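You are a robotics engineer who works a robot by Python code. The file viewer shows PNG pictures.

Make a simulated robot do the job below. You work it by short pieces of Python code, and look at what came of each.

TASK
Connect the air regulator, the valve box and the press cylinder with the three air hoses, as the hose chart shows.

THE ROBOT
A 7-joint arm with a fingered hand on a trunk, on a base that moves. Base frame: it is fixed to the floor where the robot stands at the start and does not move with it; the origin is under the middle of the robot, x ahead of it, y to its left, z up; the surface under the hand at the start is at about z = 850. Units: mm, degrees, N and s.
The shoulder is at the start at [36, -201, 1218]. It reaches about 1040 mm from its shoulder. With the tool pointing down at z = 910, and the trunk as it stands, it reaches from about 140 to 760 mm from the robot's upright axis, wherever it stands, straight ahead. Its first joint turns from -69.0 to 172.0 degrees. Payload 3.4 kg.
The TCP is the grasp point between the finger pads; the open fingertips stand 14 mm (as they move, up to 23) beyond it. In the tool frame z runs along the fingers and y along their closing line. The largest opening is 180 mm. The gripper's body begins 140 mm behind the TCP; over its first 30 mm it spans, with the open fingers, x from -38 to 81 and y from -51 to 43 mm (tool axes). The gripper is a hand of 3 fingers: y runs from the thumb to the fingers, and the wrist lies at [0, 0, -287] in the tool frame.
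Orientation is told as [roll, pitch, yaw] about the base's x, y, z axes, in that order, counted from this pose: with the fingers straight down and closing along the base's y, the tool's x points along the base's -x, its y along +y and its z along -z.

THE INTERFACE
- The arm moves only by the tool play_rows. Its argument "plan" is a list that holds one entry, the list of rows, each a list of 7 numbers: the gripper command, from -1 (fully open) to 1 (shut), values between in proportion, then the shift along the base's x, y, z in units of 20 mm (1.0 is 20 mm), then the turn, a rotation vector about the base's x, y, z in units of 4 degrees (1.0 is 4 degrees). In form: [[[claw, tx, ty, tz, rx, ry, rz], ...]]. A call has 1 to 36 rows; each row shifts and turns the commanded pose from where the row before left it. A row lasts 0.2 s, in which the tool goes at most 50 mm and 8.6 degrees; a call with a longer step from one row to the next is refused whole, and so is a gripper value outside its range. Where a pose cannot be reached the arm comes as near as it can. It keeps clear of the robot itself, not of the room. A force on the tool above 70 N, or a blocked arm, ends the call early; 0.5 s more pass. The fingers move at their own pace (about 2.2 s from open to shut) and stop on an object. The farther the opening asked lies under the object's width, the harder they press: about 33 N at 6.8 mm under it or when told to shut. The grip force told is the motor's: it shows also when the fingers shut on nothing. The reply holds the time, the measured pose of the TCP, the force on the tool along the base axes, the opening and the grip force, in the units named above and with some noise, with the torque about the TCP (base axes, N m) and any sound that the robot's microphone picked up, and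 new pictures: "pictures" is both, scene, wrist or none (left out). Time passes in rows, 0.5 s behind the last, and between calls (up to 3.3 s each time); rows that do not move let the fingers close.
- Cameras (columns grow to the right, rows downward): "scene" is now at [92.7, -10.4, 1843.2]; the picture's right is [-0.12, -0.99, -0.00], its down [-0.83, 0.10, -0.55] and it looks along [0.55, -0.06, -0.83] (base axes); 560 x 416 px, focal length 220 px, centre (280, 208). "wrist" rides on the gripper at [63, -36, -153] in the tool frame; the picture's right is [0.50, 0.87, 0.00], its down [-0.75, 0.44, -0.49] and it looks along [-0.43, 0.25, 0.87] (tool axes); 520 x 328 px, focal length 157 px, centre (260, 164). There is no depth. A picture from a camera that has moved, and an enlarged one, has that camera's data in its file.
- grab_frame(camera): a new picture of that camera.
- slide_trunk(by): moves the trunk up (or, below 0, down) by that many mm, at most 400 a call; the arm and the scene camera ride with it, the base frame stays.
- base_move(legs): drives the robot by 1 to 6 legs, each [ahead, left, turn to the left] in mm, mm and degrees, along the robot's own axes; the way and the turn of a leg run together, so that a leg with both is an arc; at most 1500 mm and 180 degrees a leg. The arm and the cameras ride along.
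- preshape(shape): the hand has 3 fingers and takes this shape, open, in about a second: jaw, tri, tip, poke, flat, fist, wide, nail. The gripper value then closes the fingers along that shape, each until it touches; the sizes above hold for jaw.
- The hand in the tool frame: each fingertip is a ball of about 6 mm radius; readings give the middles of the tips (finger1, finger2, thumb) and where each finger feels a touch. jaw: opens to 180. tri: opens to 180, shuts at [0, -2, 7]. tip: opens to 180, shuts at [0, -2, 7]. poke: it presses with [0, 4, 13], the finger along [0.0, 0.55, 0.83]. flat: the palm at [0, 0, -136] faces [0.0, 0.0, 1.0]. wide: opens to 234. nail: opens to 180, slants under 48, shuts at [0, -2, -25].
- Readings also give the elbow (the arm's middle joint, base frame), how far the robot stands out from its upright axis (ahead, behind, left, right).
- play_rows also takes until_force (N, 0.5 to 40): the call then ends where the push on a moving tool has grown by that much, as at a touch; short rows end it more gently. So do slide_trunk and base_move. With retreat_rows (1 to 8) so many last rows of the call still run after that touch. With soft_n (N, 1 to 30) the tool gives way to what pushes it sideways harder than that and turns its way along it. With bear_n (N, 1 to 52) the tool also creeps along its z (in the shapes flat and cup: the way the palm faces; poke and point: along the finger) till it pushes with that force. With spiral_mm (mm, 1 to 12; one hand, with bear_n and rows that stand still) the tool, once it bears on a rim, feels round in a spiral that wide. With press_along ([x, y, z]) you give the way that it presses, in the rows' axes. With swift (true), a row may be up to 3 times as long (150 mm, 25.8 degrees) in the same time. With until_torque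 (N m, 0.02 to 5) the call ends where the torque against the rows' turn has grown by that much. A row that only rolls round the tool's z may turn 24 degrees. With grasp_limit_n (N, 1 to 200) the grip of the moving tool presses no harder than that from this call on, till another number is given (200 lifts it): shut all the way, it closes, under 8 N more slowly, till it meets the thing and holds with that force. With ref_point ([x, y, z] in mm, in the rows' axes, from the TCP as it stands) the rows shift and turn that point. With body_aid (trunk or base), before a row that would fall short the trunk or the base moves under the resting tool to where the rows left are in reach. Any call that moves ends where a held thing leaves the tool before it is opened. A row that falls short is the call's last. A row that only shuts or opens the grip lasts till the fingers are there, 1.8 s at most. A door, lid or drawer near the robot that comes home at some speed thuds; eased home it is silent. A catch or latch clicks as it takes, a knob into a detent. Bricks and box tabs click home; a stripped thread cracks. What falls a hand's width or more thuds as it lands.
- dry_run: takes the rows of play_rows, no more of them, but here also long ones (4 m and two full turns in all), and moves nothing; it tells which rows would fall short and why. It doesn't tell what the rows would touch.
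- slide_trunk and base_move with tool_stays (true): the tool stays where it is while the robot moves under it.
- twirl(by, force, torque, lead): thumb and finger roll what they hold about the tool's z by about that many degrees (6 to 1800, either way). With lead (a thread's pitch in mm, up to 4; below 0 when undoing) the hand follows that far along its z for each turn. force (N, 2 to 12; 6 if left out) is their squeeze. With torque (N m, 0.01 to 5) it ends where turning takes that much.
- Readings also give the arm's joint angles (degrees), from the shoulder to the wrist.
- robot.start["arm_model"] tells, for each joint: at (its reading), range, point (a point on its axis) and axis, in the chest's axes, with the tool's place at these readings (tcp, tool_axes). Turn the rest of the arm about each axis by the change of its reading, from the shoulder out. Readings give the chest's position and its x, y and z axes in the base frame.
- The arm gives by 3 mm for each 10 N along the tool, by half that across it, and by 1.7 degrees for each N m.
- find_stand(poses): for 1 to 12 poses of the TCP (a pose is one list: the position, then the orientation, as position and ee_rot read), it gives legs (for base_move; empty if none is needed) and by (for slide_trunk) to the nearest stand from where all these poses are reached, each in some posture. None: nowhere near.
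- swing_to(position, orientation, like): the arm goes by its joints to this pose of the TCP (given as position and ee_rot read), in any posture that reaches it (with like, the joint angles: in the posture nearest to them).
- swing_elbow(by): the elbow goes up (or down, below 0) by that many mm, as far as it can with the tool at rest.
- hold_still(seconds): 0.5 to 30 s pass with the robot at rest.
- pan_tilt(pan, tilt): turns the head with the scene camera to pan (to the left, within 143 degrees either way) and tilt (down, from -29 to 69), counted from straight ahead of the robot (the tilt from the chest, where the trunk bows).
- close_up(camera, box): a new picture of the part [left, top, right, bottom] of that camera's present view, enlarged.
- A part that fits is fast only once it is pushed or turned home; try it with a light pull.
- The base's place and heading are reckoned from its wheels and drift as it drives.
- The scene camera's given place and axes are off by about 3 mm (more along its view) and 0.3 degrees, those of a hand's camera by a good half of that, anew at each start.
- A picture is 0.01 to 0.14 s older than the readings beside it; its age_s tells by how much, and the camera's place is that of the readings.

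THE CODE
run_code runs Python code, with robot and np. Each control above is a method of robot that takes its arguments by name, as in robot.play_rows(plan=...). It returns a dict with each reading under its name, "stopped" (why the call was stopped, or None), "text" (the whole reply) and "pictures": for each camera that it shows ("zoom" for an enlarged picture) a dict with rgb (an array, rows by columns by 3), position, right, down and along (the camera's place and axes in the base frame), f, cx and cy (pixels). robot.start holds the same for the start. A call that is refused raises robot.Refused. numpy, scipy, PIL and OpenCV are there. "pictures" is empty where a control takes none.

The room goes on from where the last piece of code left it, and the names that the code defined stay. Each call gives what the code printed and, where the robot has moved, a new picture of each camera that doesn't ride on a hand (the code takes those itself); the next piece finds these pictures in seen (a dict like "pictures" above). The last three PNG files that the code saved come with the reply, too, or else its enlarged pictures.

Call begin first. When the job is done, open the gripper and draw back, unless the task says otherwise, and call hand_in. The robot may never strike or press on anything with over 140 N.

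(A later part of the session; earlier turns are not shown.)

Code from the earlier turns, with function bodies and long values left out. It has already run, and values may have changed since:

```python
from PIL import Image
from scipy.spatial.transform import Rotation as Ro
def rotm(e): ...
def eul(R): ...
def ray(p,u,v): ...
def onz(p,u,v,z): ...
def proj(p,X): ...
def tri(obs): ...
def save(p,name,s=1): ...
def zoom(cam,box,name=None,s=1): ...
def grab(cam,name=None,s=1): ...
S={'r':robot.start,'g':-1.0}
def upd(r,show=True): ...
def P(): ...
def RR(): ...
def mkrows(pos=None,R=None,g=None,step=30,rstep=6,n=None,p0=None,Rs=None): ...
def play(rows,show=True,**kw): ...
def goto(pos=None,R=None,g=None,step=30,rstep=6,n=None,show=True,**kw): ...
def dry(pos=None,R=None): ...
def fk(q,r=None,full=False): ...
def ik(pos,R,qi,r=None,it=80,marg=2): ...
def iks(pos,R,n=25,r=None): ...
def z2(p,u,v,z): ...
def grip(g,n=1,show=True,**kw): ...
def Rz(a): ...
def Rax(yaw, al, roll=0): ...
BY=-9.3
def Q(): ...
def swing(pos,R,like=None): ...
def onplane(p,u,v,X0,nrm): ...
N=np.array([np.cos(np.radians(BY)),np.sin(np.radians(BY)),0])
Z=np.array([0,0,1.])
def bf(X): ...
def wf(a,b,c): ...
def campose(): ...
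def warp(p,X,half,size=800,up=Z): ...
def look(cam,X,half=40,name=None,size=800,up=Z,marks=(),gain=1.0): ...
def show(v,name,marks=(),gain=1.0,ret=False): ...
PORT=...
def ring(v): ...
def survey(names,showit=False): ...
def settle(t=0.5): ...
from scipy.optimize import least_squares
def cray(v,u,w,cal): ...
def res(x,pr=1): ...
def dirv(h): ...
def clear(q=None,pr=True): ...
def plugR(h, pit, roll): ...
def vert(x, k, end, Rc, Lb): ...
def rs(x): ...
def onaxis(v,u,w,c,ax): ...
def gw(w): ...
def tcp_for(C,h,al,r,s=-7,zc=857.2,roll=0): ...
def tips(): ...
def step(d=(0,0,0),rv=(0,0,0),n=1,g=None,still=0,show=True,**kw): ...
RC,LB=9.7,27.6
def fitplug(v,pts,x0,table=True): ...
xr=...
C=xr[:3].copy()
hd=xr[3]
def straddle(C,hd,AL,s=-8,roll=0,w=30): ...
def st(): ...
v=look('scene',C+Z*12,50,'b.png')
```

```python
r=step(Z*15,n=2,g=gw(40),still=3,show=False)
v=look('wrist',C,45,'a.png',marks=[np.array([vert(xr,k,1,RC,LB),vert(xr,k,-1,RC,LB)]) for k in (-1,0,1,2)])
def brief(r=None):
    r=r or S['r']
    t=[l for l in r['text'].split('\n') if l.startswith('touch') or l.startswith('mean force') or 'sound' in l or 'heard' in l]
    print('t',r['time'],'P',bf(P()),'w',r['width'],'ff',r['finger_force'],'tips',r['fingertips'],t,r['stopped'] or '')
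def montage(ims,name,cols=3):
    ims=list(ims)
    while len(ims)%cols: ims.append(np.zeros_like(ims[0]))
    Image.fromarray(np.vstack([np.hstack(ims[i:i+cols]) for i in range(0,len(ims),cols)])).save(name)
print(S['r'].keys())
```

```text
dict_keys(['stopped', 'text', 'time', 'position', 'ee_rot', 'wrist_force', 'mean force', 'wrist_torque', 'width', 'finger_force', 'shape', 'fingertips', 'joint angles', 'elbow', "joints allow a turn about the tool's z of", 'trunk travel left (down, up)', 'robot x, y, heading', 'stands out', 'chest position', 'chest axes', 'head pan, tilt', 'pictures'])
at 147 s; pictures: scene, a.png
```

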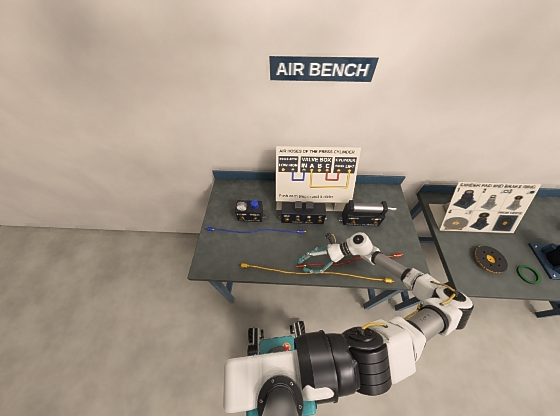

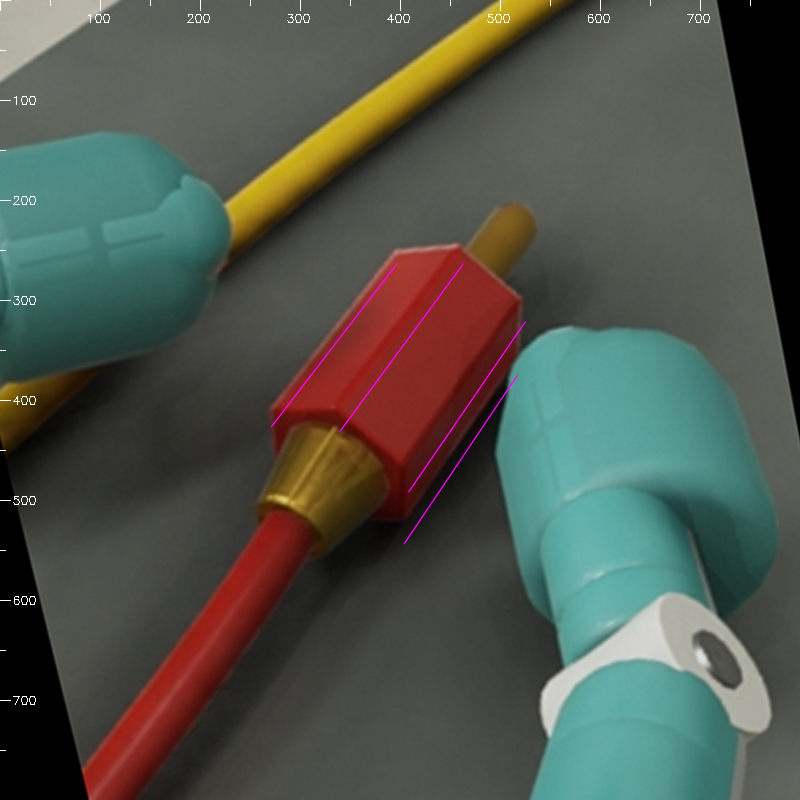

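```python
xr=fitplug(v,[(-1,1,396,250),(0,1,458,244),(1,1,521,297),(-1,-1,272,410),(0,-1,336,409),(1,-1,404,467),(2,-1,403,519)],xr[:6])
C=xr[:3].copy();hd=xr[3]
straddle(C,hd,33,s=-7)
r=grip(gw(22),3,show=False,grasp_limit_n=8);brief()
r=step(-Z*1.0,still=1,show=False);brief()
ims=[look('wrist',C,32,size=400)['rgb']]
r=grip(gw(15),1,show=False,grasp_limit_n=6);brief();ims.append(look('wrist',C,32,size=400)['rgb'])
for i in range(4):
    settle(0.5);brief();ims.append(look('wrist',C,32,size=400)['rgb'])
montage(ims,'a.png')
```

```text
plug [ 412.2 -160.7  859.5   89.7    1.2    0. ] res 2.7
t 151.3 stop stopped in row 6: the force on the tool changed by as much as was asked; the commanded pose now lies on the row's line, as far along as the tool got pos [413.7, -166.3, 869.6] rot [-57.0, 0.1, 179.6] F [0.0, 1.7, 1.5] T [0.01, 0.03, -0.02] w 30.8 ff 0.1 q [28.6, 67.8, -65.5, 92.9, -44.4, 51.5, -107.0]
   >> joints allow a turn about the tool's z of: [310.0, -70.0]
   >> stopped in row 6: the force on the tool changed by as much as was asked; the commanded pose now lies on the row's line, as far along as the tool got
[[ 20.1  -6.2  -2.2]
 [-16.5  -4.8  -2. ]
 [  1.4  10.6  23.7]]
t 153.1 P [435.3 -97.1 869.1] w 21.8 ff 0.1 tips [[15.1, 8.9, 6.6], [-16.8, 9.0, 8.2], [-0.2, -17.3, 6.9]] ['mean force: [-0.32, 0.13, 0.2]'] 
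t 154.0 P [433.4 -98.7 869.6] w 22.4 ff 0.1 tips [[15.1, 8.9, 6.6], [-14.6, 8.4, 6.7], [-0.2, -17.3, 6.9]] [] 
t 155.0 P [433.5 -98.4 869.4] w 16.6 ff 5.8 tips [[13.4, 5.5, 7.0], [-13.9, 6.5, 6.4], [0.0, -11.5, 6.2]] ['mean force: [-0.06, -0.18, 0.59]', 'touch: [[8.9, 5.6, 6.3], [-10.3, 6.6, 6.5], [-0.1, -7.5, 7.6]]'] 
t 155.7 P [433.5 -98.4 869.3] w 16.5 ff 6.1 tips [[13.4, 5.5, 7.0], [-13.9, 6.5, 6.4], [0.0, -11.5, 6.2]] ['mean force: [-0.09, -0.01, -0.3]', 'touch: [[9.4, 6.0, 7.3], [-10.3, 6.1, 6.9], [-0.3, -6.9, 8.3]]'] 
t 156.2 P [433.5 -98.4 869.4] w 16.5 ff 6.4 tips [[13.4, 5.5, 7.0], [-13.9, 6.5, 6.4], [0.0, -11.5, 6.2]] ['mean force: [-0.22, -0.17, 0.02]', 'touch: [[8.6, 6.1, 7.1], [-10.1, 5.8, 7.0], [-0.3, -6.7, 8.0]]'] 
t 156.7 P [433.5 -98.5 869.4] w 16.5 ff 5.7 tips [[13.4, 5.5, 7.0], [-13.9, 6.5, 6.4], [0.0, -11.5, 6.2]] ['mean force: [0.16, -0.27, 0.03]', 'touch: [[9.0, 5.8, 6.4], [-10.9, 6.1, 7.4], [0.0, -6.9, 6.6]]'] 
t 157.2 P [433.5 -98.5 869.3] w 16.5 ff 5.7 tips [[13.4, 5.5, 7.0], [-13.9, 6.5, 6.4], [0.0, -11.5, 6.2]] ['mean force: [-0.23, 0.3, 0.25]', 'touch: [[8.9, 5.2, 6.5], [-10.3, 5.9, 6.8], [0.2, -7.1, 7.9]]']
at 157 s; pictures: scene, a.png
```

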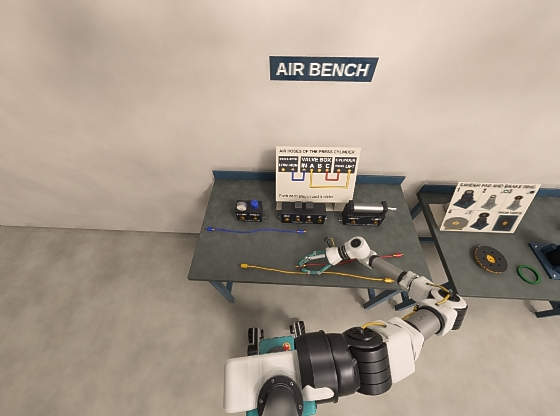

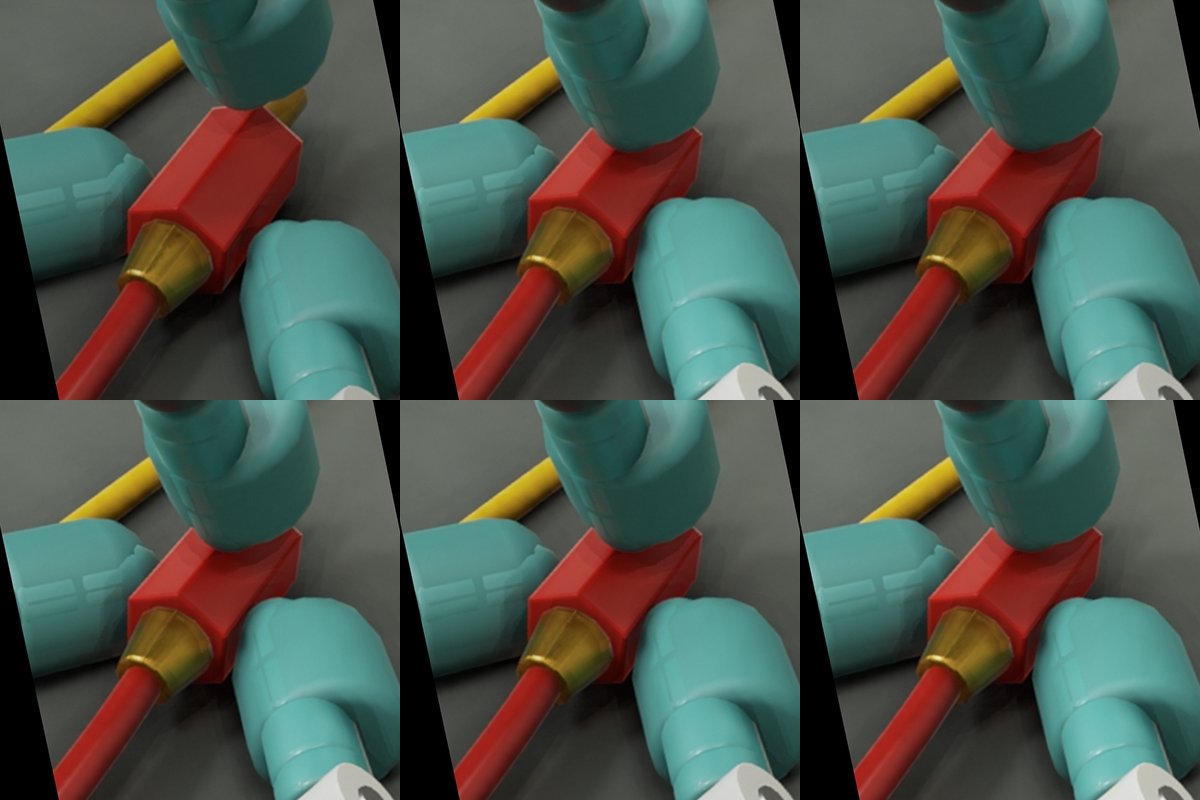

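```python
ims=[]
for i in range(6):
    r=step(Z*3,n=1,still=1,g=1.0,show=False,grasp_limit_n=6);brief()
    ims.append(look('wrist',P()+RR()@[0,0,12],32,size=400)['rgb'])
    if r['stopped']: break
montage(ims,'a.png')
```

```text
t 157.9 P [434.2 -98.7 871.5] w 17.0 ff 5.8 tips [[13.4, 5.5, 7.0], [-13.9, 6.5, 6.4], [0.4, -9.4, 6.1]] ['touch: [[8.4, 5.9, 7.0], [-9.5, 5.3, 7.1], [0.0, -5.4, 8.8]]'] 
t 158.6 P [432.7 -97.4 875.3] w 16.7 ff 6.2 tips [[13.4, 5.5, 7.0], [-13.9, 6.5, 6.4], [0.2, -11.1, 6.0]] ['touch: [[8.9, 6.3, 7.0], [-10.2, 6.1, 6.5], [0.3, -7.4, 8.2]]'] 
t 159.4 P [433.7 -97.9 875.9] w 16.7 ff 5.9 tips [[13.4, 5.5, 7.0], [-13.9, 6.5, 6.4], [0.2, -11.1, 6.0]] ['touch: [[9.9, 6.5, 6.4], [-9.6, 5.4, 7.1], [0.5, -7.9, 7.9]]'] 
t 160.0 P [434.1 -98.1 879.8] w 16.7 ff 5.5 tips [[13.4, 5.5, 7.0], [-13.9, 6.5, 6.4], [0.2, -11.1, 6.0]] ['touch: [[9.3, 6.7, 7.5], [-9.4, 6.1, 7.1], [0.0, -7.5, 7.8]]'] 
t 160.9 P [433.5 -97.6 883.4] w 16.7 ff 5.7 tips [[13.4, 5.5, 7.0], [-13.9, 6.5, 6.4], [0.2, -11.1, 6.0]] ['touch: [[8.9, 5.9, 6.7], [-9.7, 6.0, 6.4], [0.3, -6.6, 8.4]]'] 
t 161.4 P [433.4 -98.  885.6] w 16.7 ff 6.3 tips [[13.4, 5.5, 7.0], [-13.9, 6.5, 6.4], [0.2, -11.1, 6.0]] ['touch: [[8.6, 5.8, 7.4], [-10.2, 5.8, 6.9], [0.0, -6.8, 8.0]]']
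at 161 s; pictures: scene, a.png
```

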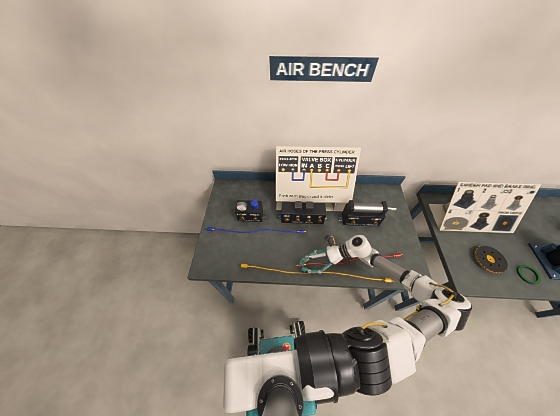

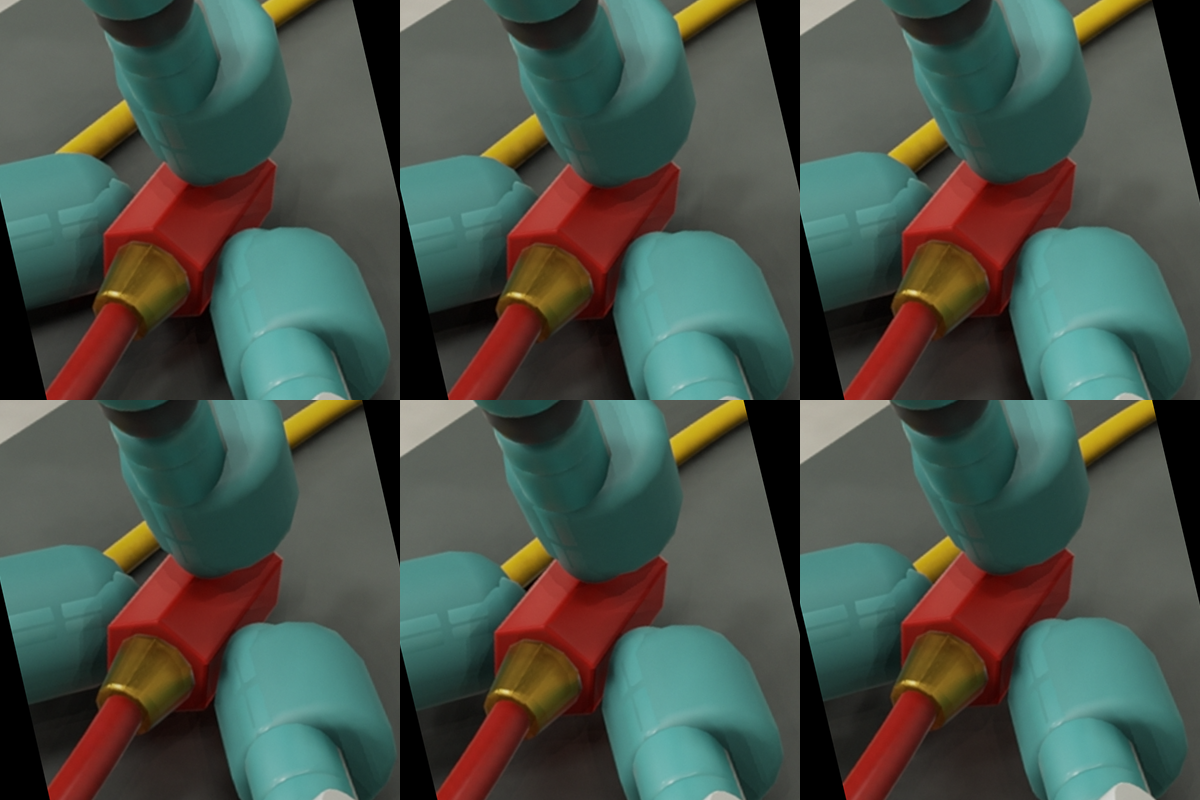

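```python
ims=[]
for f in (9,12,16):
    r=step(n=1,still=3,g=1.0,show=False,grasp_limit_n=f);brief()
    ims.append(look('wrist',P()+RR()@[0,0,12],32,size=400)['rgb'])
    if r['stopped']: break
montage(ims,'a.png')
vw=look('wrist',P()+RR()@[0,0,12],32,'b.png')
vs=look('scene',P()+RR()@[0,0,12],45,'c.png')
```

```text
t 162.3 P [433.6 -98.1 885.8] w 16.7 ff 8.9 tips [[13.4, 5.5, 7.0], [-12.1, 5.8, 7.5], [-0.1, -10.3, 5.3]] ['mean force: [-0.15, -0.03, -0.27]', 'touch: [[8.2, 6.4, 6.3], [-10.2, 6.0, 7.1], [0.1, -6.4, 7.8]]'] 
t 163.2 P [433.6 -98.1 885.8] w 16.1 ff 12.2 tips [[12.3, 4.4, 6.5], [-12.1, 5.8, 7.5], [-0.2, -9.1, 4.8]] ['mean force: [0.21, 0.04, -0.56]', 'touch: [[9.0, 5.6, 7.2], [-10.3, 5.4, 6.9], [-0.2, -5.4, 7.0]]'] 
t 164.1 P [433.5 -98.  885.8] w 16.0 ff 15.4 tips [[12.3, 4.4, 6.5], [-12.1, 5.8, 7.5], [0.5, -8.2, 4.9]] ['mean force: [-0.05, -0.06, -0.29]', 'touch: [[9.2, 4.6, 7.1], [-9.1, 6.1, 7.0], [0.0, -5.5, 6.2]]']
at 164 s; pictures: scene, a.png, b.png, c.png
```

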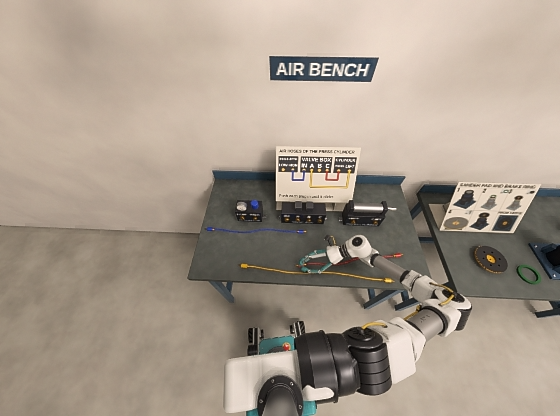

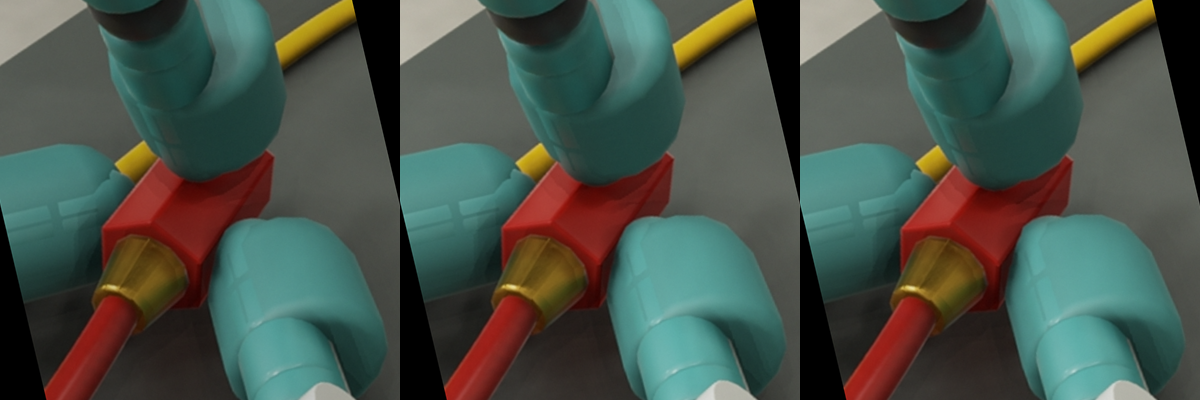

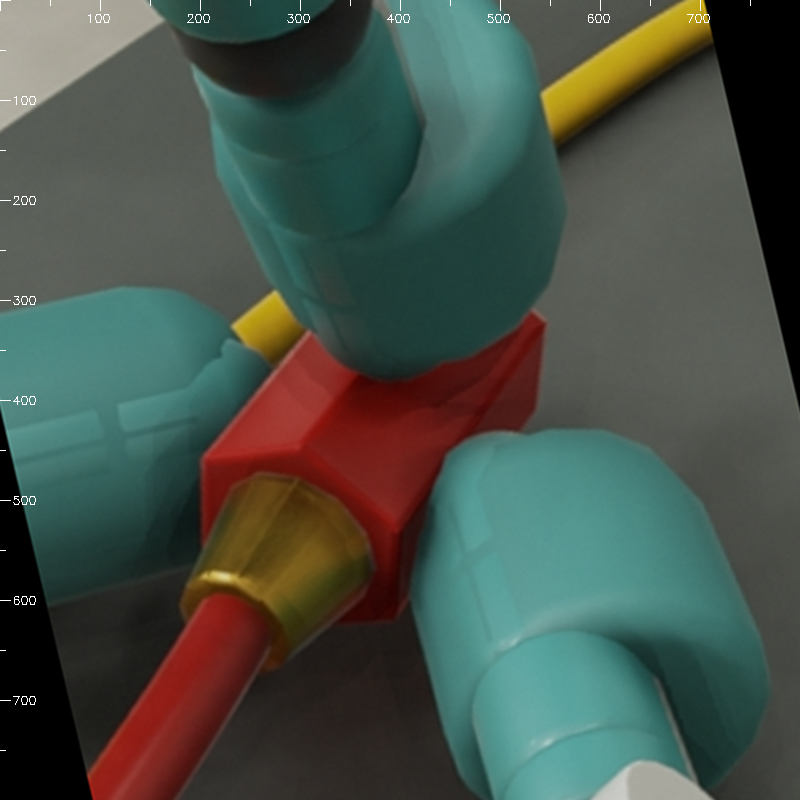

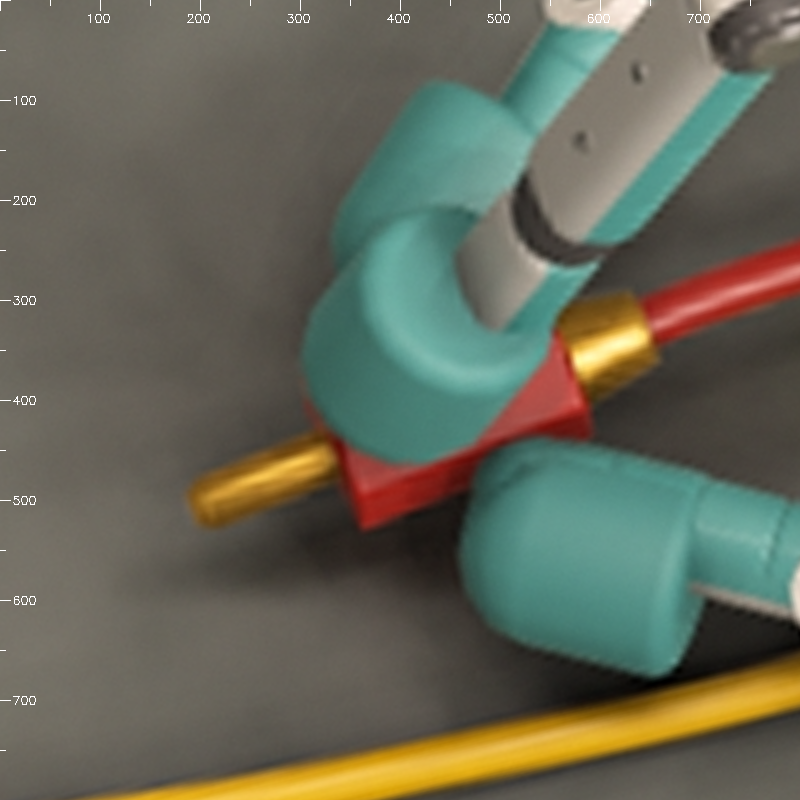

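```python
TIPL=30.0
def wire(x):
    Rp=plugR(*x[3:6]);ax=Rp[:,0];out=[]
    for k in range(6): out.append(np.array([vert(x,k,1,RC,LB),vert(x,k,-1,RC,LB)]))
    out.append(np.array([vert(x,k,-1,RC,LB) for k in range(7)]))
    out.append(np.array([vert(x,k,1,RC,LB) for k in range(7)]))
    t=np.linspace(0,2*np.pi,25)
    for s_,r_ in ((-24.3,4.6),(28.0,3.0)):
        out.append(x[:3]+ax*s_+r_*(np.outer(np.cos(t),Rp[:,1])+np.outer(np.sin(t),Rp[:,2])))
    out.append(x[:3]+ax*TIPL)
    return out
def fithand(v,pts,x0,axp=(),name='a.png'):
    # plug pose in the picture's own camera frame, with the pinch centred in the hand
    Rt=v['R'];Pt=v['position']-Rt@np.array([63,-36.3,-153.2])
    ft=np.array(S['r']['fingertips']);mid=Pt+Rt@(ft[0]+ft[1])/2
    def rs(x):
        e=[proj(v,vert(x,k,en,RC,LB))-[u,w] for k,en,u,w in pts]
        Rp=plugR(*x[3:6])
        e+=[proj(v,x[:3]+Rp[:,0]*s_)-[u,w] for s_,u,w in axp]
        return np.r_[np.concatenate(e),((x[:3]-mid)@Rp[:,1])*2.0]
    s=least_squares(rs,x0);x=s.x;Rp=plugR(*x[3:6])
    H=dict(c=Rt.T@(x[:3]-Pt),ax=Rt.T@Rp[:,0],tip=Rt.T@(x[:3]+Rp[:,0]*TIPL-Pt),x=x,R=Rt.T@Rp)
    print('plug',x,'res',np.abs(s.fun[:-1]).max().round(1),'pinch in plug',Rp.T@(mid-x[:3]),'thumb',Rp.T@(Pt+Rt@ft[2]-x[:3]))
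    print(' tool: c',H['c'],'ax',np.round(H['ax'],3).tolist(),'alpha',np.degrees(np.arccos(H['ax'][2])).round(1),'tip',H['tip'])
    if name: show(v,name,wire(x),1.3)
    return H
H=fithand(vw,[(-1,-1,203,461),(0,-1,300,451),(1,-1,397,526),(2,-1,394,619),(1,1,545,321),(2,1,538,408)],np.r_[C+Z*18,90,-5,0])
show(vs,'b.png',wire(H['x']))
```

```text
plug [ 410.  -156.4  874.5   90.9   -0.9    0.5] res 4.1 pinch in plug [-7.1 -1.   4.2] thumb [-1.8 -1.3 16.6]
 tool: c [-1.1  4.9 15.2] ax [-0.021, -0.53, 0.848] alpha 32.0 tip [ -1.7 -11.   40.6]
at 164 s; pictures: a.png, b.png
```

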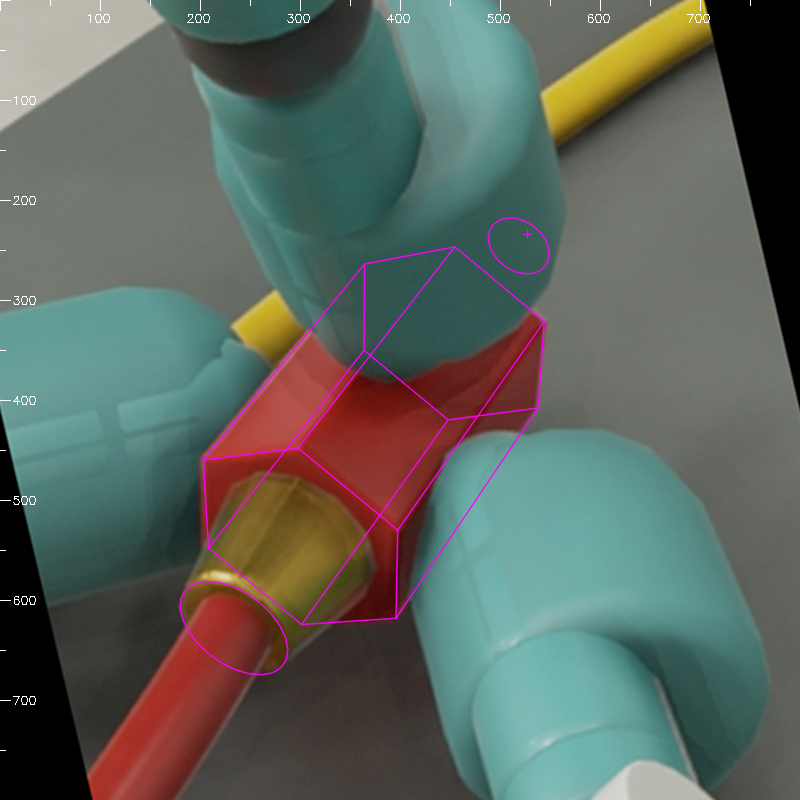

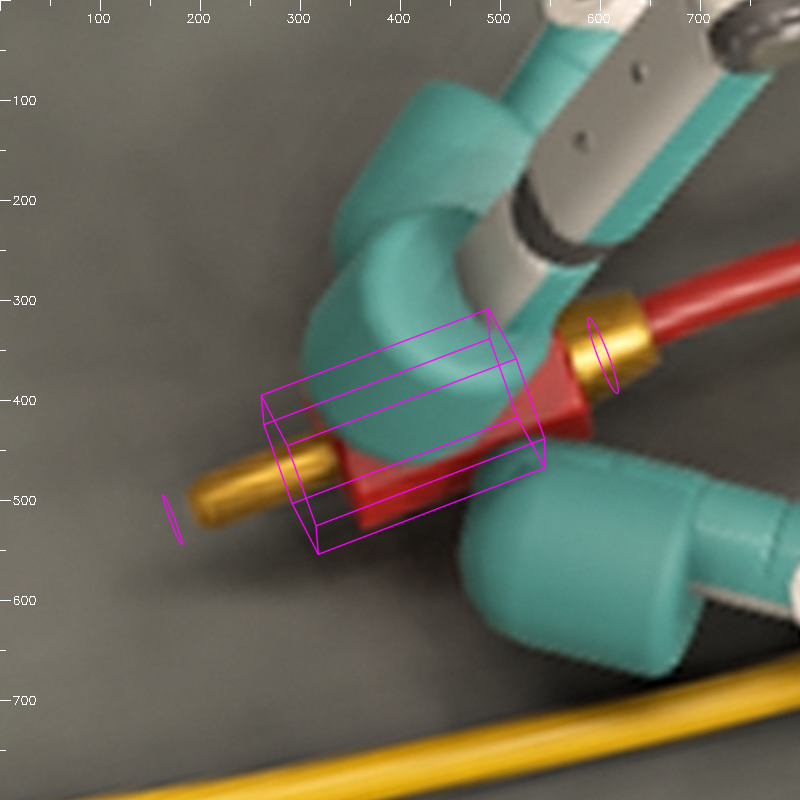

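```python
RC,LB=9.45,27.2
def fithand(v,pts,x0,axp=(),name='a.png',zp=0.5):
    Rt=v['R'];Pt=v['position']-Rt@np.array([63,-36.3,-153.2])
    ft=np.array(S['r']['fingertips']);mid=Pt+Rt@(ft[0]+ft[1])/2
    def rs(x):
        sc=x[6]
        e=[proj(v,vert(x,k,en,RC*sc,LB*sc))-[u,w] for k,en,u,w in pts]
        Rp=plugR(*x[3:6])
        e+=[proj(v,x[:3]+Rp[:,0]*s_*sc)-[u,w] for s_,u,w in axp]
        d=Rp.T@(mid-x[:3])
        return np.r_[np.concatenate(e)/2,d[1]/1.0,(d[2]-zp)/1.3,(sc-1)/0.01]
    s=least_squares(rs,np.r_[x0[:6],1]);x=s.x;Rp=plugR(*x[3:6])
    H=dict(c=Rt.T@(x[:3]-Pt),ax=Rt.T@Rp[:,0],tip=Rt.T@(x[:3]+Rp[:,0]*TIPL-Pt),x=x[:6],R=Rt.T@Rp)
    print('plug',x[:6],'sc',round(x[6],3),'res',2*np.abs(s.fun[:-3]).max().round(1),'pinch in plug',Rp.T@(mid-x[:3]),'thumb',Rp.T@(Pt+Rt@ft[2]-x[:3]))
    print(' tool: c',H['c'],'ax',np.round(H['ax'],3).tolist(),'alpha',np.degrees(np.arccos(H['ax'][2])).round(1),'tip',H['tip'])
    if name: show(v,name,wire(x),1.3)
    return H
H=fithand(vw,[(-1,-1,203,461),(0,-1,300,451),(1,-1,397,526),(2,-1,394,619),(1,1,545,321),(2,1,538,408)],H['x'],name=None)
def Rins(H,pitch=0,yaw=0):
    # tool orientation that lays the held plug along N, with tool x level
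    a=H['ax'];x=np.array([1.,0,0]);r_=x-a*(a@x);r_/=np.linalg.norm(r_)
    Bt=np.c_[a,-r_,np.cross(a,-r_)]
    return plugR(BY+yaw,pitch,0)@Bt.T
def tipnow(): return P()+RR()@H['tip']
Ri=Rins(H)
r=goto(P()+Z*35,step=10)
pa=PORT['C']-N*35-Ri@H['tip']
print(robot.dry_run(plan=[mkrows(pa,Ri,n=20)])['text'])
```

```text
plug [ 411.5 -159.2  877.5   91.    -1.3    0.4] sc 0.997 res 3.8 pinch in plug [-4.2  0.5  1.2] thumb [ 1.   0.1 13.7]
 tool: c [ 0.5  3.9 11.2] ax [-0.022, -0.524, 0.851] alpha 31.6 tip [ -0.2 -11.8  36.8]
t 165.4 stop None pos [411.7, -167.4, 921.5] rot [-57.1, 0.3, 179.7] F [0.2, -0.1, 0.6] T [-0.02, 0.03, 0.0] w 16.0 ff 16.4 q [30.7, 72.0, -63.5, 98.8, -45.0, 52.3, -101.6]
   >> touch: [[9.5, 6.2, 8.5], [-10.1, 6.3, 7.1], [-0.5, -4.9, 6.8]]
   >> joints allow a turn about the tool's z of: [290.0, -80.0]
every row is in reach
fingertips at the last pose, as now bent (base frame): [[560.0, -298.0, 901.0], [565.0, -273.0, 901.0], [568.0, -287.0, 914.0]]
at 166 s; pictures: scene
```

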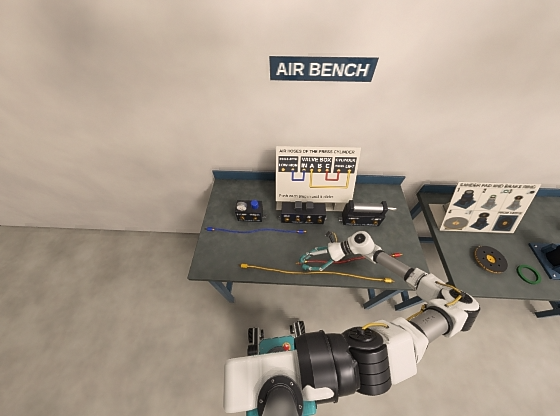

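```python
def halfway(p1,R1,f):
    rv=Ro.from_matrix(R1@RR().T).as_rotvec()
    return P()+(p1-P())*f,Ro.from_rotvec(rv*f).as_matrix()@RR()
pm,Rm=halfway(pa+Z*20,Ri,0.5)
r=goto(pm,Rm,step=10,rstep=3);clear();brief()
if not r['stopped']:
    r=goto(pa+Z*20,Ri,step=10,rstep=3);clear();brief()
```

```text
t 170.5 stop None pos [485.4, -226.7, 923.4] rot [-58.0, 0.3, 129.4] F [0.8, -0.2, 0.1] T [0.01, -0.02, 0.0] w 15.3 ff 15.9 q [-10.3, 78.2, -35.9, 122.0, -16.0, -6.3, -110.5]
   >> touch: [[9.0, 5.9, 6.9], [-10.1, 5.4, 7.5], [1.1, -4.4, 6.7]]
   >> joints allow a turn about the tool's z of: [360.0, -130.0]
wrist [ 293.8 -379.2 1078.3] offset dir [-0.6 -0.  -0.8] -66 lowest 964 elbow [  27.9 -579.1 1219.4]
t 170.5 P [ 515.7 -145.3  923.4] w 15.3 ff 15.9 tips [[12.1, 6.1, 7.0], [-12.1, 5.8, 7.5], [0.5, -8.2, 4.9]] ['touch: [[9.0, 5.9, 6.9], [-10.1, 5.4, 7.5], [1.1, -4.4, 6.7]]'] 
t 175.3 stop None pos [559.6, -285.3, 931.8] rot [-57.9, -0.1, 79.7] F [-0.6, 0.1, -0.6] T [0.0, 0.0, 0.01] w 14.9 ff 16.1 q [0.3, 47.9, -38.0, 126.0, -18.2, -66.3, -107.8]
   >> touch: [[8.8, 6.1, 7.5], [-9.0, 5.6, 5.9], [0.5, -3.9, 7.2]]
   >> joints allow a turn about the tool's z of: [150.0, -90.0]
wrist [ 315.5 -241.1 1086.3] offset dir [-0.4  0.4 -0.8] -66 lowest 972 elbow [  44.8 -477.  1049.6]
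t 175.3 P [ 598.4 -191.1  931.8] w 14.9 ff 16.1 tips [[12.1, 6.1, 7.0], [-13.2, 5.8, 6.5], [0.5, -8.2, 4.9]] ['touch: [[8.8, 6.1, 7.5], [-9.0, 5.6, 5.9], [0.5, -3.9, 7.2]]']
at 175 s; pictures: scene
```

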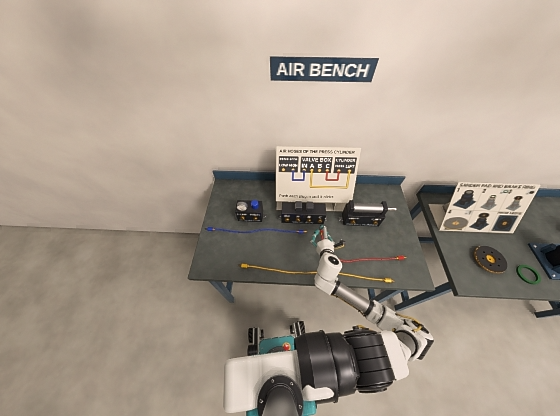

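```python
r=goto(pa,Ri,step=8);settle();brief();clear()
vw=look('wrist',P()+RR()@[0,0,12],32,'a.png')
vp=look('wrist',PORT['C'],30,'b.png',marks=[PORT['C']],gain=1.4)
vs=look('scene',PORT['C']-N*35,60,'c.png',marks=[PORT['C'],tipnow()])
```

```text
t 176.4 stop None pos [557.9, -285.6, 909.8] rot [-58.3, -0.2, 79.2] F [-0.2, -0.1, -0.5] T [0.04, -0.02, 0.0] w 14.9 ff 16.5 q [-1.5, 46.0, -37.8, 122.8, -21.7, -63.6, -106.4]
   >> touch: [[9.2, 5.7, 6.7], [-10.2, 6.3, 5.4], [0.0, -4.0, 7.1]]
   >> joints allow a turn about the tool's z of: [150.0, -100.0]
t 176.9 P [ 596.7 -191.8  909.6] w 14.9 ff 15.4 tips [[12.1, 6.1, 7.0], [-13.2, 5.8, 6.5], [0.5, -8.2, 4.9]] ['mean force: [-0.06, 0.26, -0.24]', 'touch: [[9.0, 6.1, 6.9], [-9.7, 6.5, 6.5], [-0.4, -3.4, 7.1]]'] 
wrist [ 314.9 -239.9 1060.5] offset dir [-0.4  0.4 -0.8] -66 lowest 945 elbow [  36.9 -468.7 1038.4]
at 177 s; pictures: scene, a.png, b.png, c.png
```

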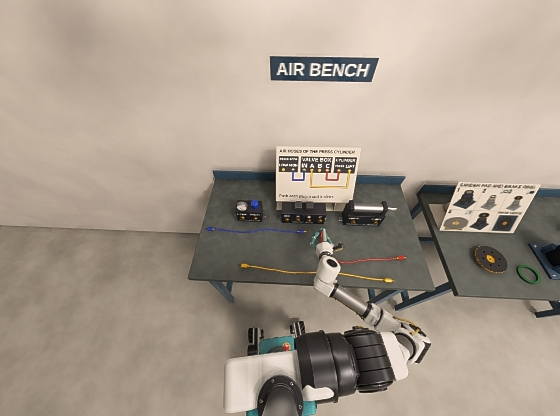

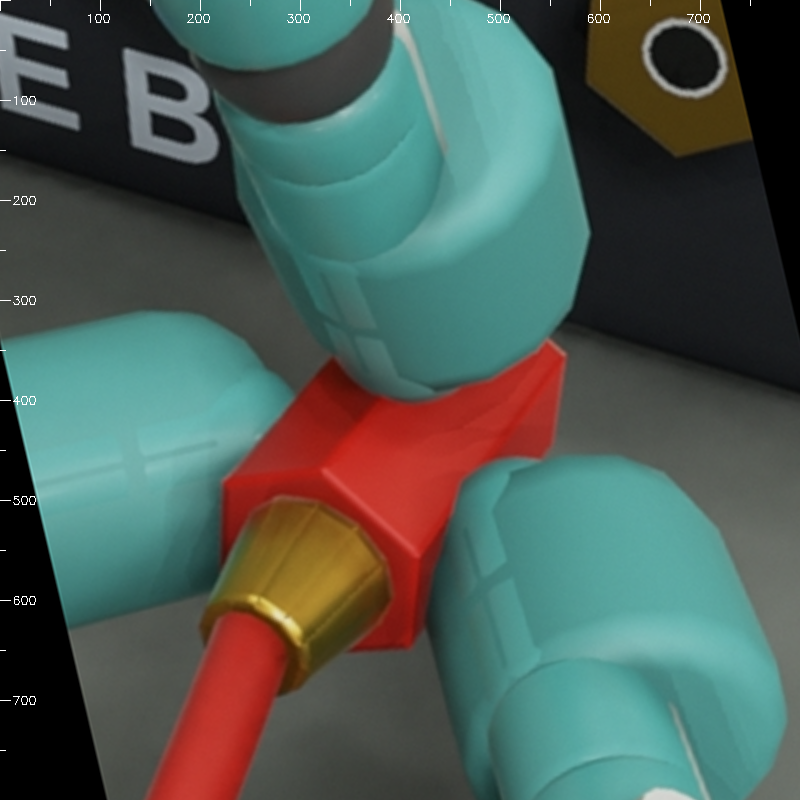

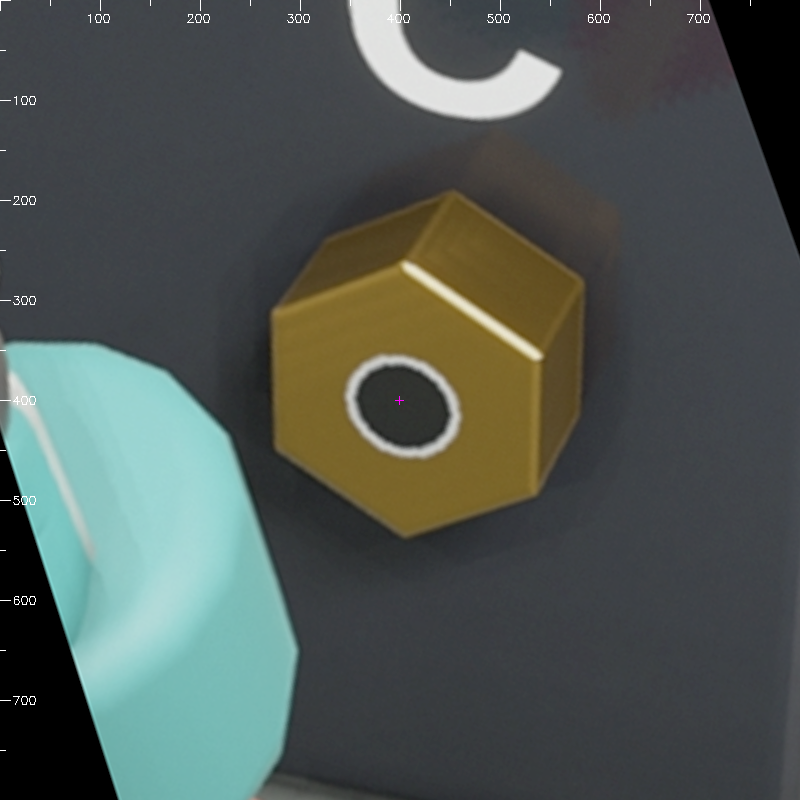

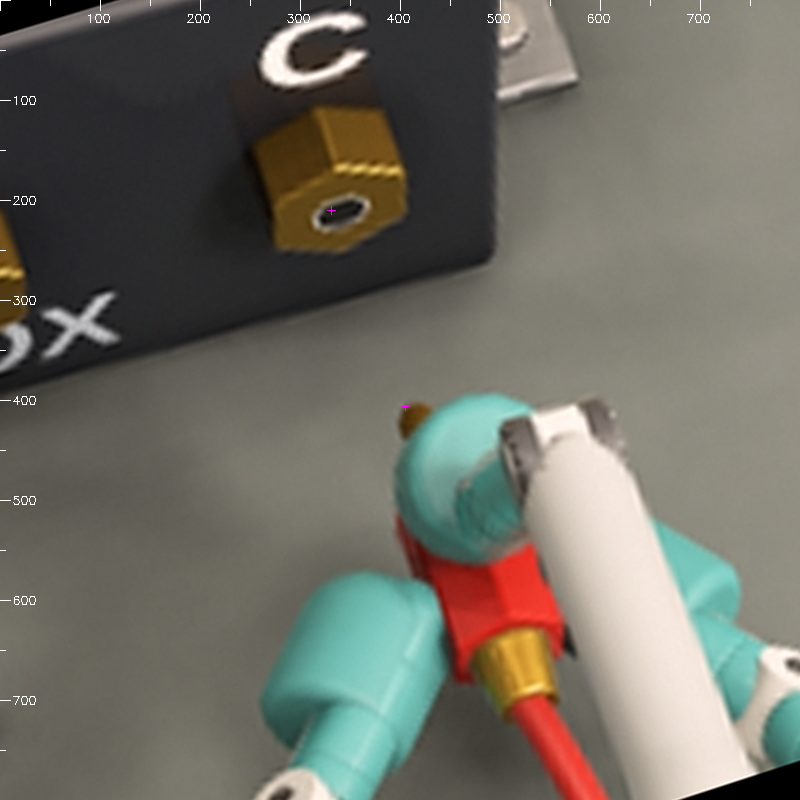

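```python
x0=np.r_[vw['P']+vw['R']@H['c'],BY,0,0]
H=fithand(vw,[(-1,-1,224,482),(0,-1,323,468),(1,-1,418,554),(2,-1,414,646),(1,1,565,355),(2,1,555,444)],x0,zp=1.5)
print('port by this view',bf(onplane(vp,403,406,PORT['C'],N)))
print('tip',bf(tipnow()), 'plug-frame tip',bf(H['x'][:3]+plugR(*H['x'][3:6])[:,0]*TIPL))
```

```text
plug [ 565.2 -288.3  899.2   -9.2   -2.6    1.5] sc 1.005 res 1.2 pinch in plug [-5.4  0.9  1.6] thumb [-0.1  0.  14.9]
 tool: c [ 0.2  4.7 12.2] ax [-0.027, -0.487, 0.873] alpha 29.2 tip [-0.6 -9.9 38.4]
port by this view [ 670.5 -192.2  899.8]
tip [ 634.6 -192.1  897.8] plug-frame tip [ 634.4 -193.2  897.8]
at 177 s; pictures: a.png
```

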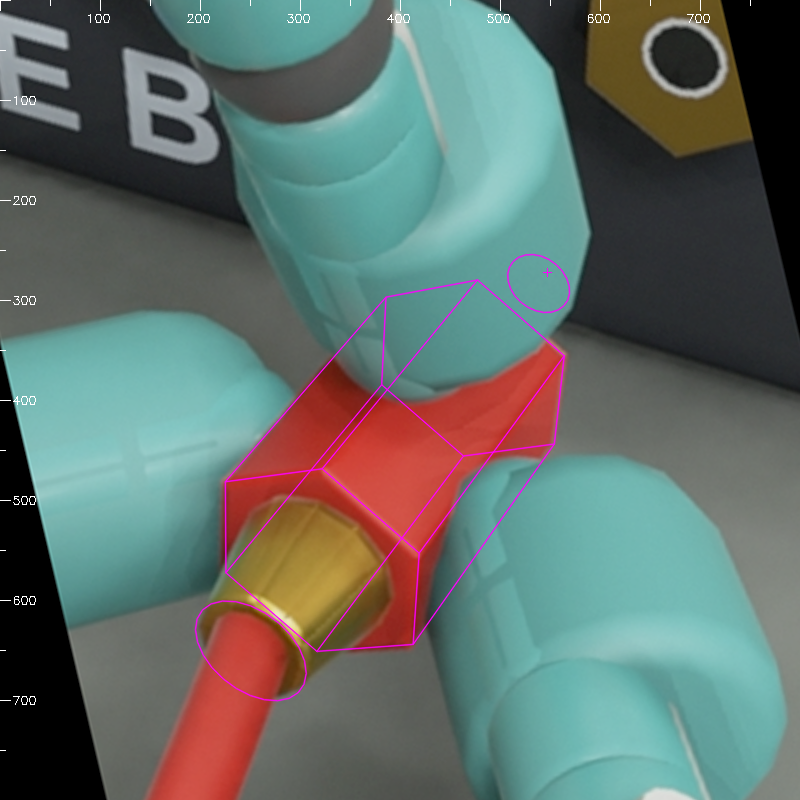

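```python
def avgpose(n=3):
    ps=[];rs=[]
    for i in range(n):
        r=upd(robot.hold_still(seconds=0.5),False);ps.append(P());rs.append(RR())
    return np.mean(ps,0),Ro.from_matrix(rs).mean().as_matrix()
Ri=Rins(H)
tg=PORT['C']+Z*0
r=goto(tg-N*6-Ri@H['tip'],Ri,step=8,show=False);r=step(still=1,show=False)
print('tip',bf(tipnow()));brief()
vs=look('scene',PORT['C']-N*15,40,'a.png',marks=[PORT['C'],tipnow()])
r=step(N*14,n=10,until_force=3,show=False);print('tip',bf(tipnow()),'F',bf(r['wrist_force']));brief()
vs=look('scene',PORT['C']-N*15,40,'b.png',marks=[PORT['C'],tipnow()])
vw=look('wrist',P()+RR()@[0,0,15],36,'c.png')
```

```text
tip [ 665.3 -193.9  901. ]
t 178.7 P [ 626.9 -193.4  910.8] w 14.8 ff 15.9 tips [[12.1, 6.1, 7.0], [-13.2, 5.8, 6.5], [0.5, -8.2, 4.9]] ['mean force: [0.13, 0.28, -0.4]', 'touch: [[9.6, 6.5, 6.8], [-10.2, 5.9, 5.9], [0.7, -3.5, 6.6]]'] 
tip [ 675.9 -190.9  899.6] F [ 0.  -0.2 -0.3]
t 181.4 P [ 637.5 -190.5  909.5] w 14.6 ff 15.6 tips [[12.1, 6.1, 7.0], [-13.2, 5.8, 6.5], [0.5, -8.2, 4.9]] ['touch: [[8.2, 5.7, 6.4], [-9.7, 5.3, 5.7], [0.0, -3.7, 6.5]]'] stopped in row 10: the force on the tool changed by as much as was asked; the commanded pose now lies on the row's line, as far along as the tool got
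at 181 s; pictures: scene, a.png, b.png, c.png
```

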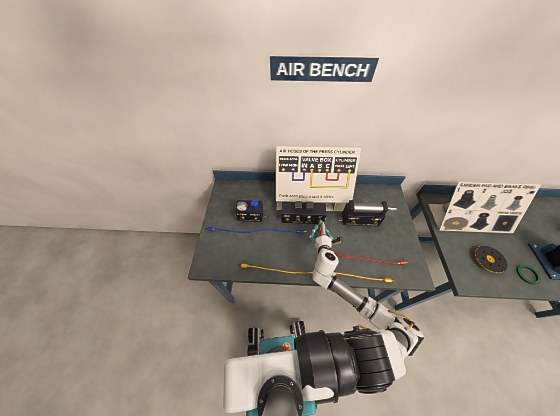

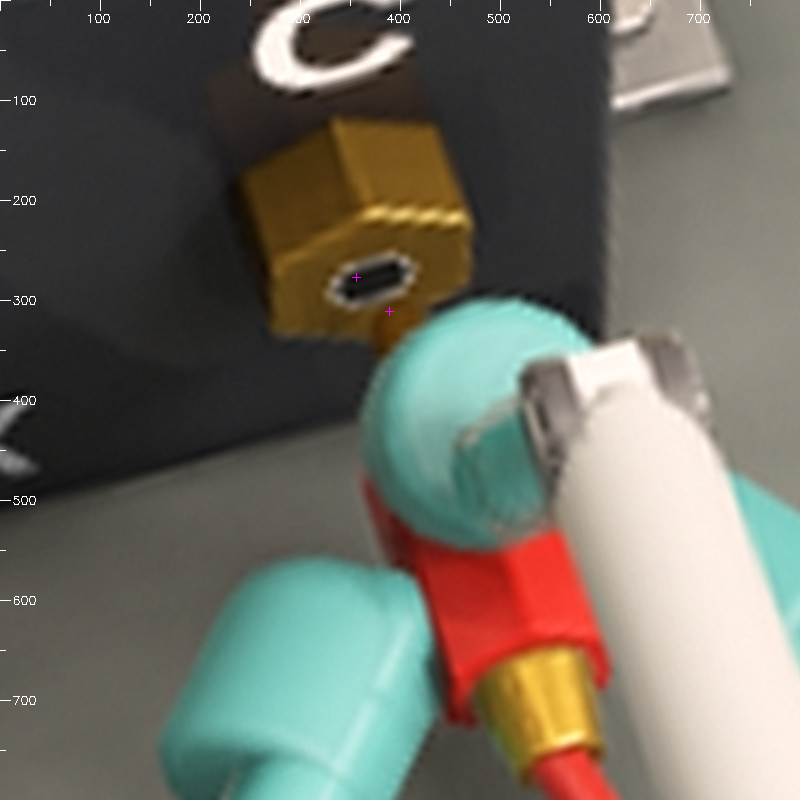

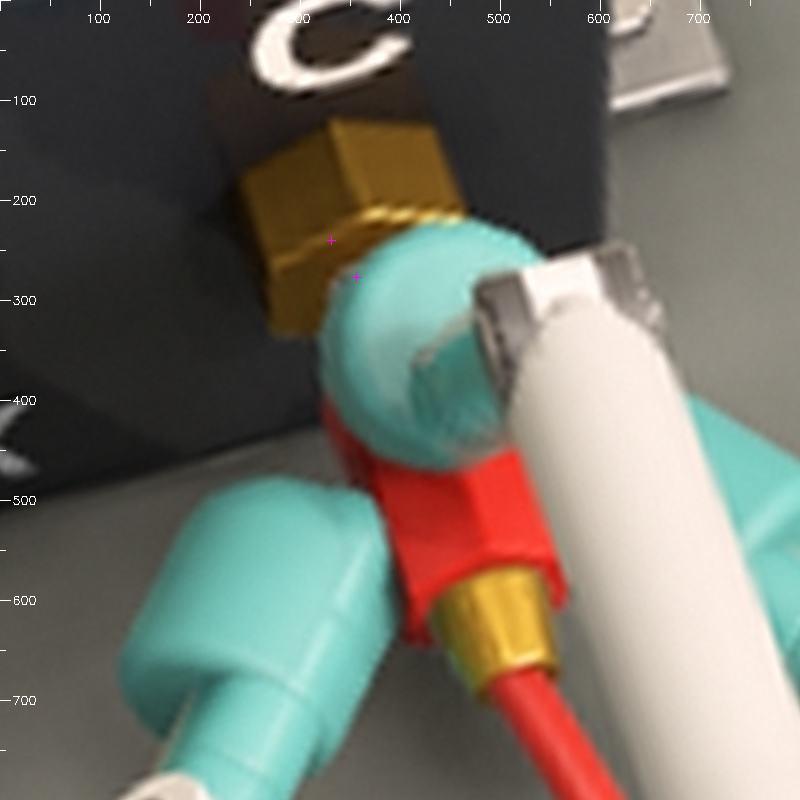

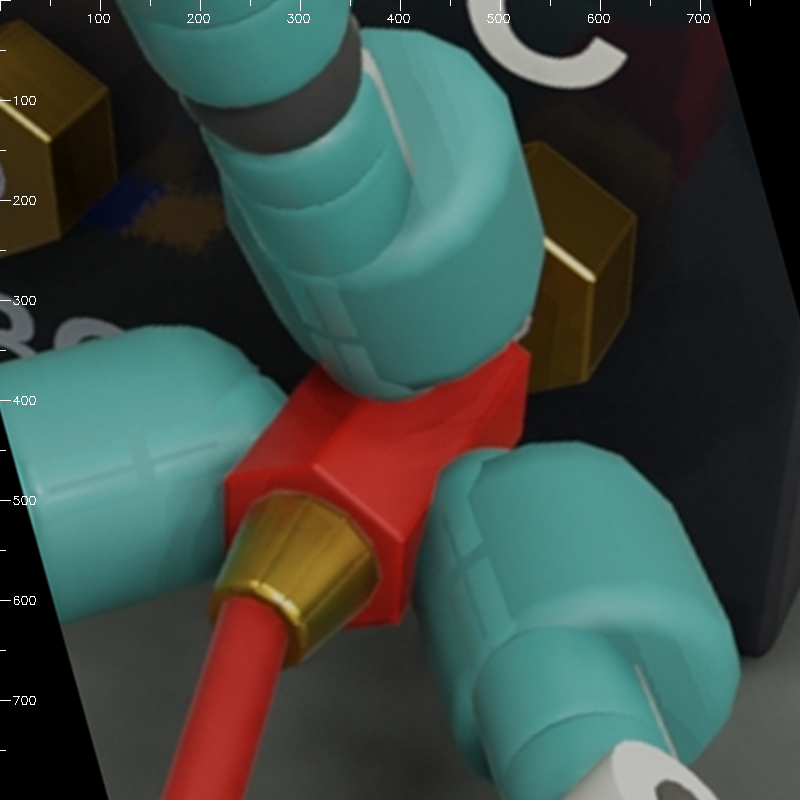

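```python
def pinfo(r):
    extra=[l for l in r['text'].split('\n') if not any(l.startswith(k) for k in ['time','position','ee_rot','wrist_','width','finger','shape','joint','elbow','trunk','robot x','stands','chest','head pan','mean force'])]
    print('tip',bf(tipnow()),'F',bf(r.get('mean force',r['wrist_force'])),'w',r['width'],'ff',r['finger_force'],extra)
for i in range(5):
    r=step(N*2.5,n=2,still=2,show=False);pinfo(r)
    if r['stopped'] or -bf(r.get('mean force',r['wrist_force']))[0]>11 or 'click' in r['text']: break
vs=look('scene',PORT['C']-N*15,40,'b.png',marks=[PORT['C'],tipnow()])
vw=look('wrist',P()+RR()@[0,0,15],36,'c.png')
```

```text
tip [ 676.4 -191.1  901.2] F [-3.5 -0.8 -0.6] w 14.6 ff 16.3 ['touch: [[9.0, 6.6, 7.0], [-10.1, 6.0, 6.3], [0.2, -3.6, 6.7]]']
tip [ 680.1 -192.4  900.3] F [-3.2 -0.2  0.2] w 14.7 ff 16.7 ['touch: [[8.8, 5.8, 6.9], [-9.9, 7.1, 5.8], [-0.1, -2.7, 7.5]]']
tip [ 681.6 -191.6  900.4] F [-4.9 -0.5  0.1] w 14.6 ff 15.2 ['touch: [[9.0, 7.1, 6.5], [-10.0, 7.2, 6.1], [0.8, -2.4, 6.7]]']
tip [ 682.1 -191.3  900.3] F [-7.5 -0.3  0.6] w 14.0 ff 15.8 ['touch: [[9.6, 6.5, 6.5], [-10.0, 7.4, 5.3], [0.2, -2.7, 6.7]]']
tip [ 683.8 -191.4  899.7] F [-10.7  -1.2   1. ] w 14.0 ff 15.7 ['touch: [[9.2, 6.7, 7.9], [-9.7, 6.9, 6.5], [-0.3, -3.2, 6.7]]']
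at 186 s; pictures: scene, b.png, c.png
```

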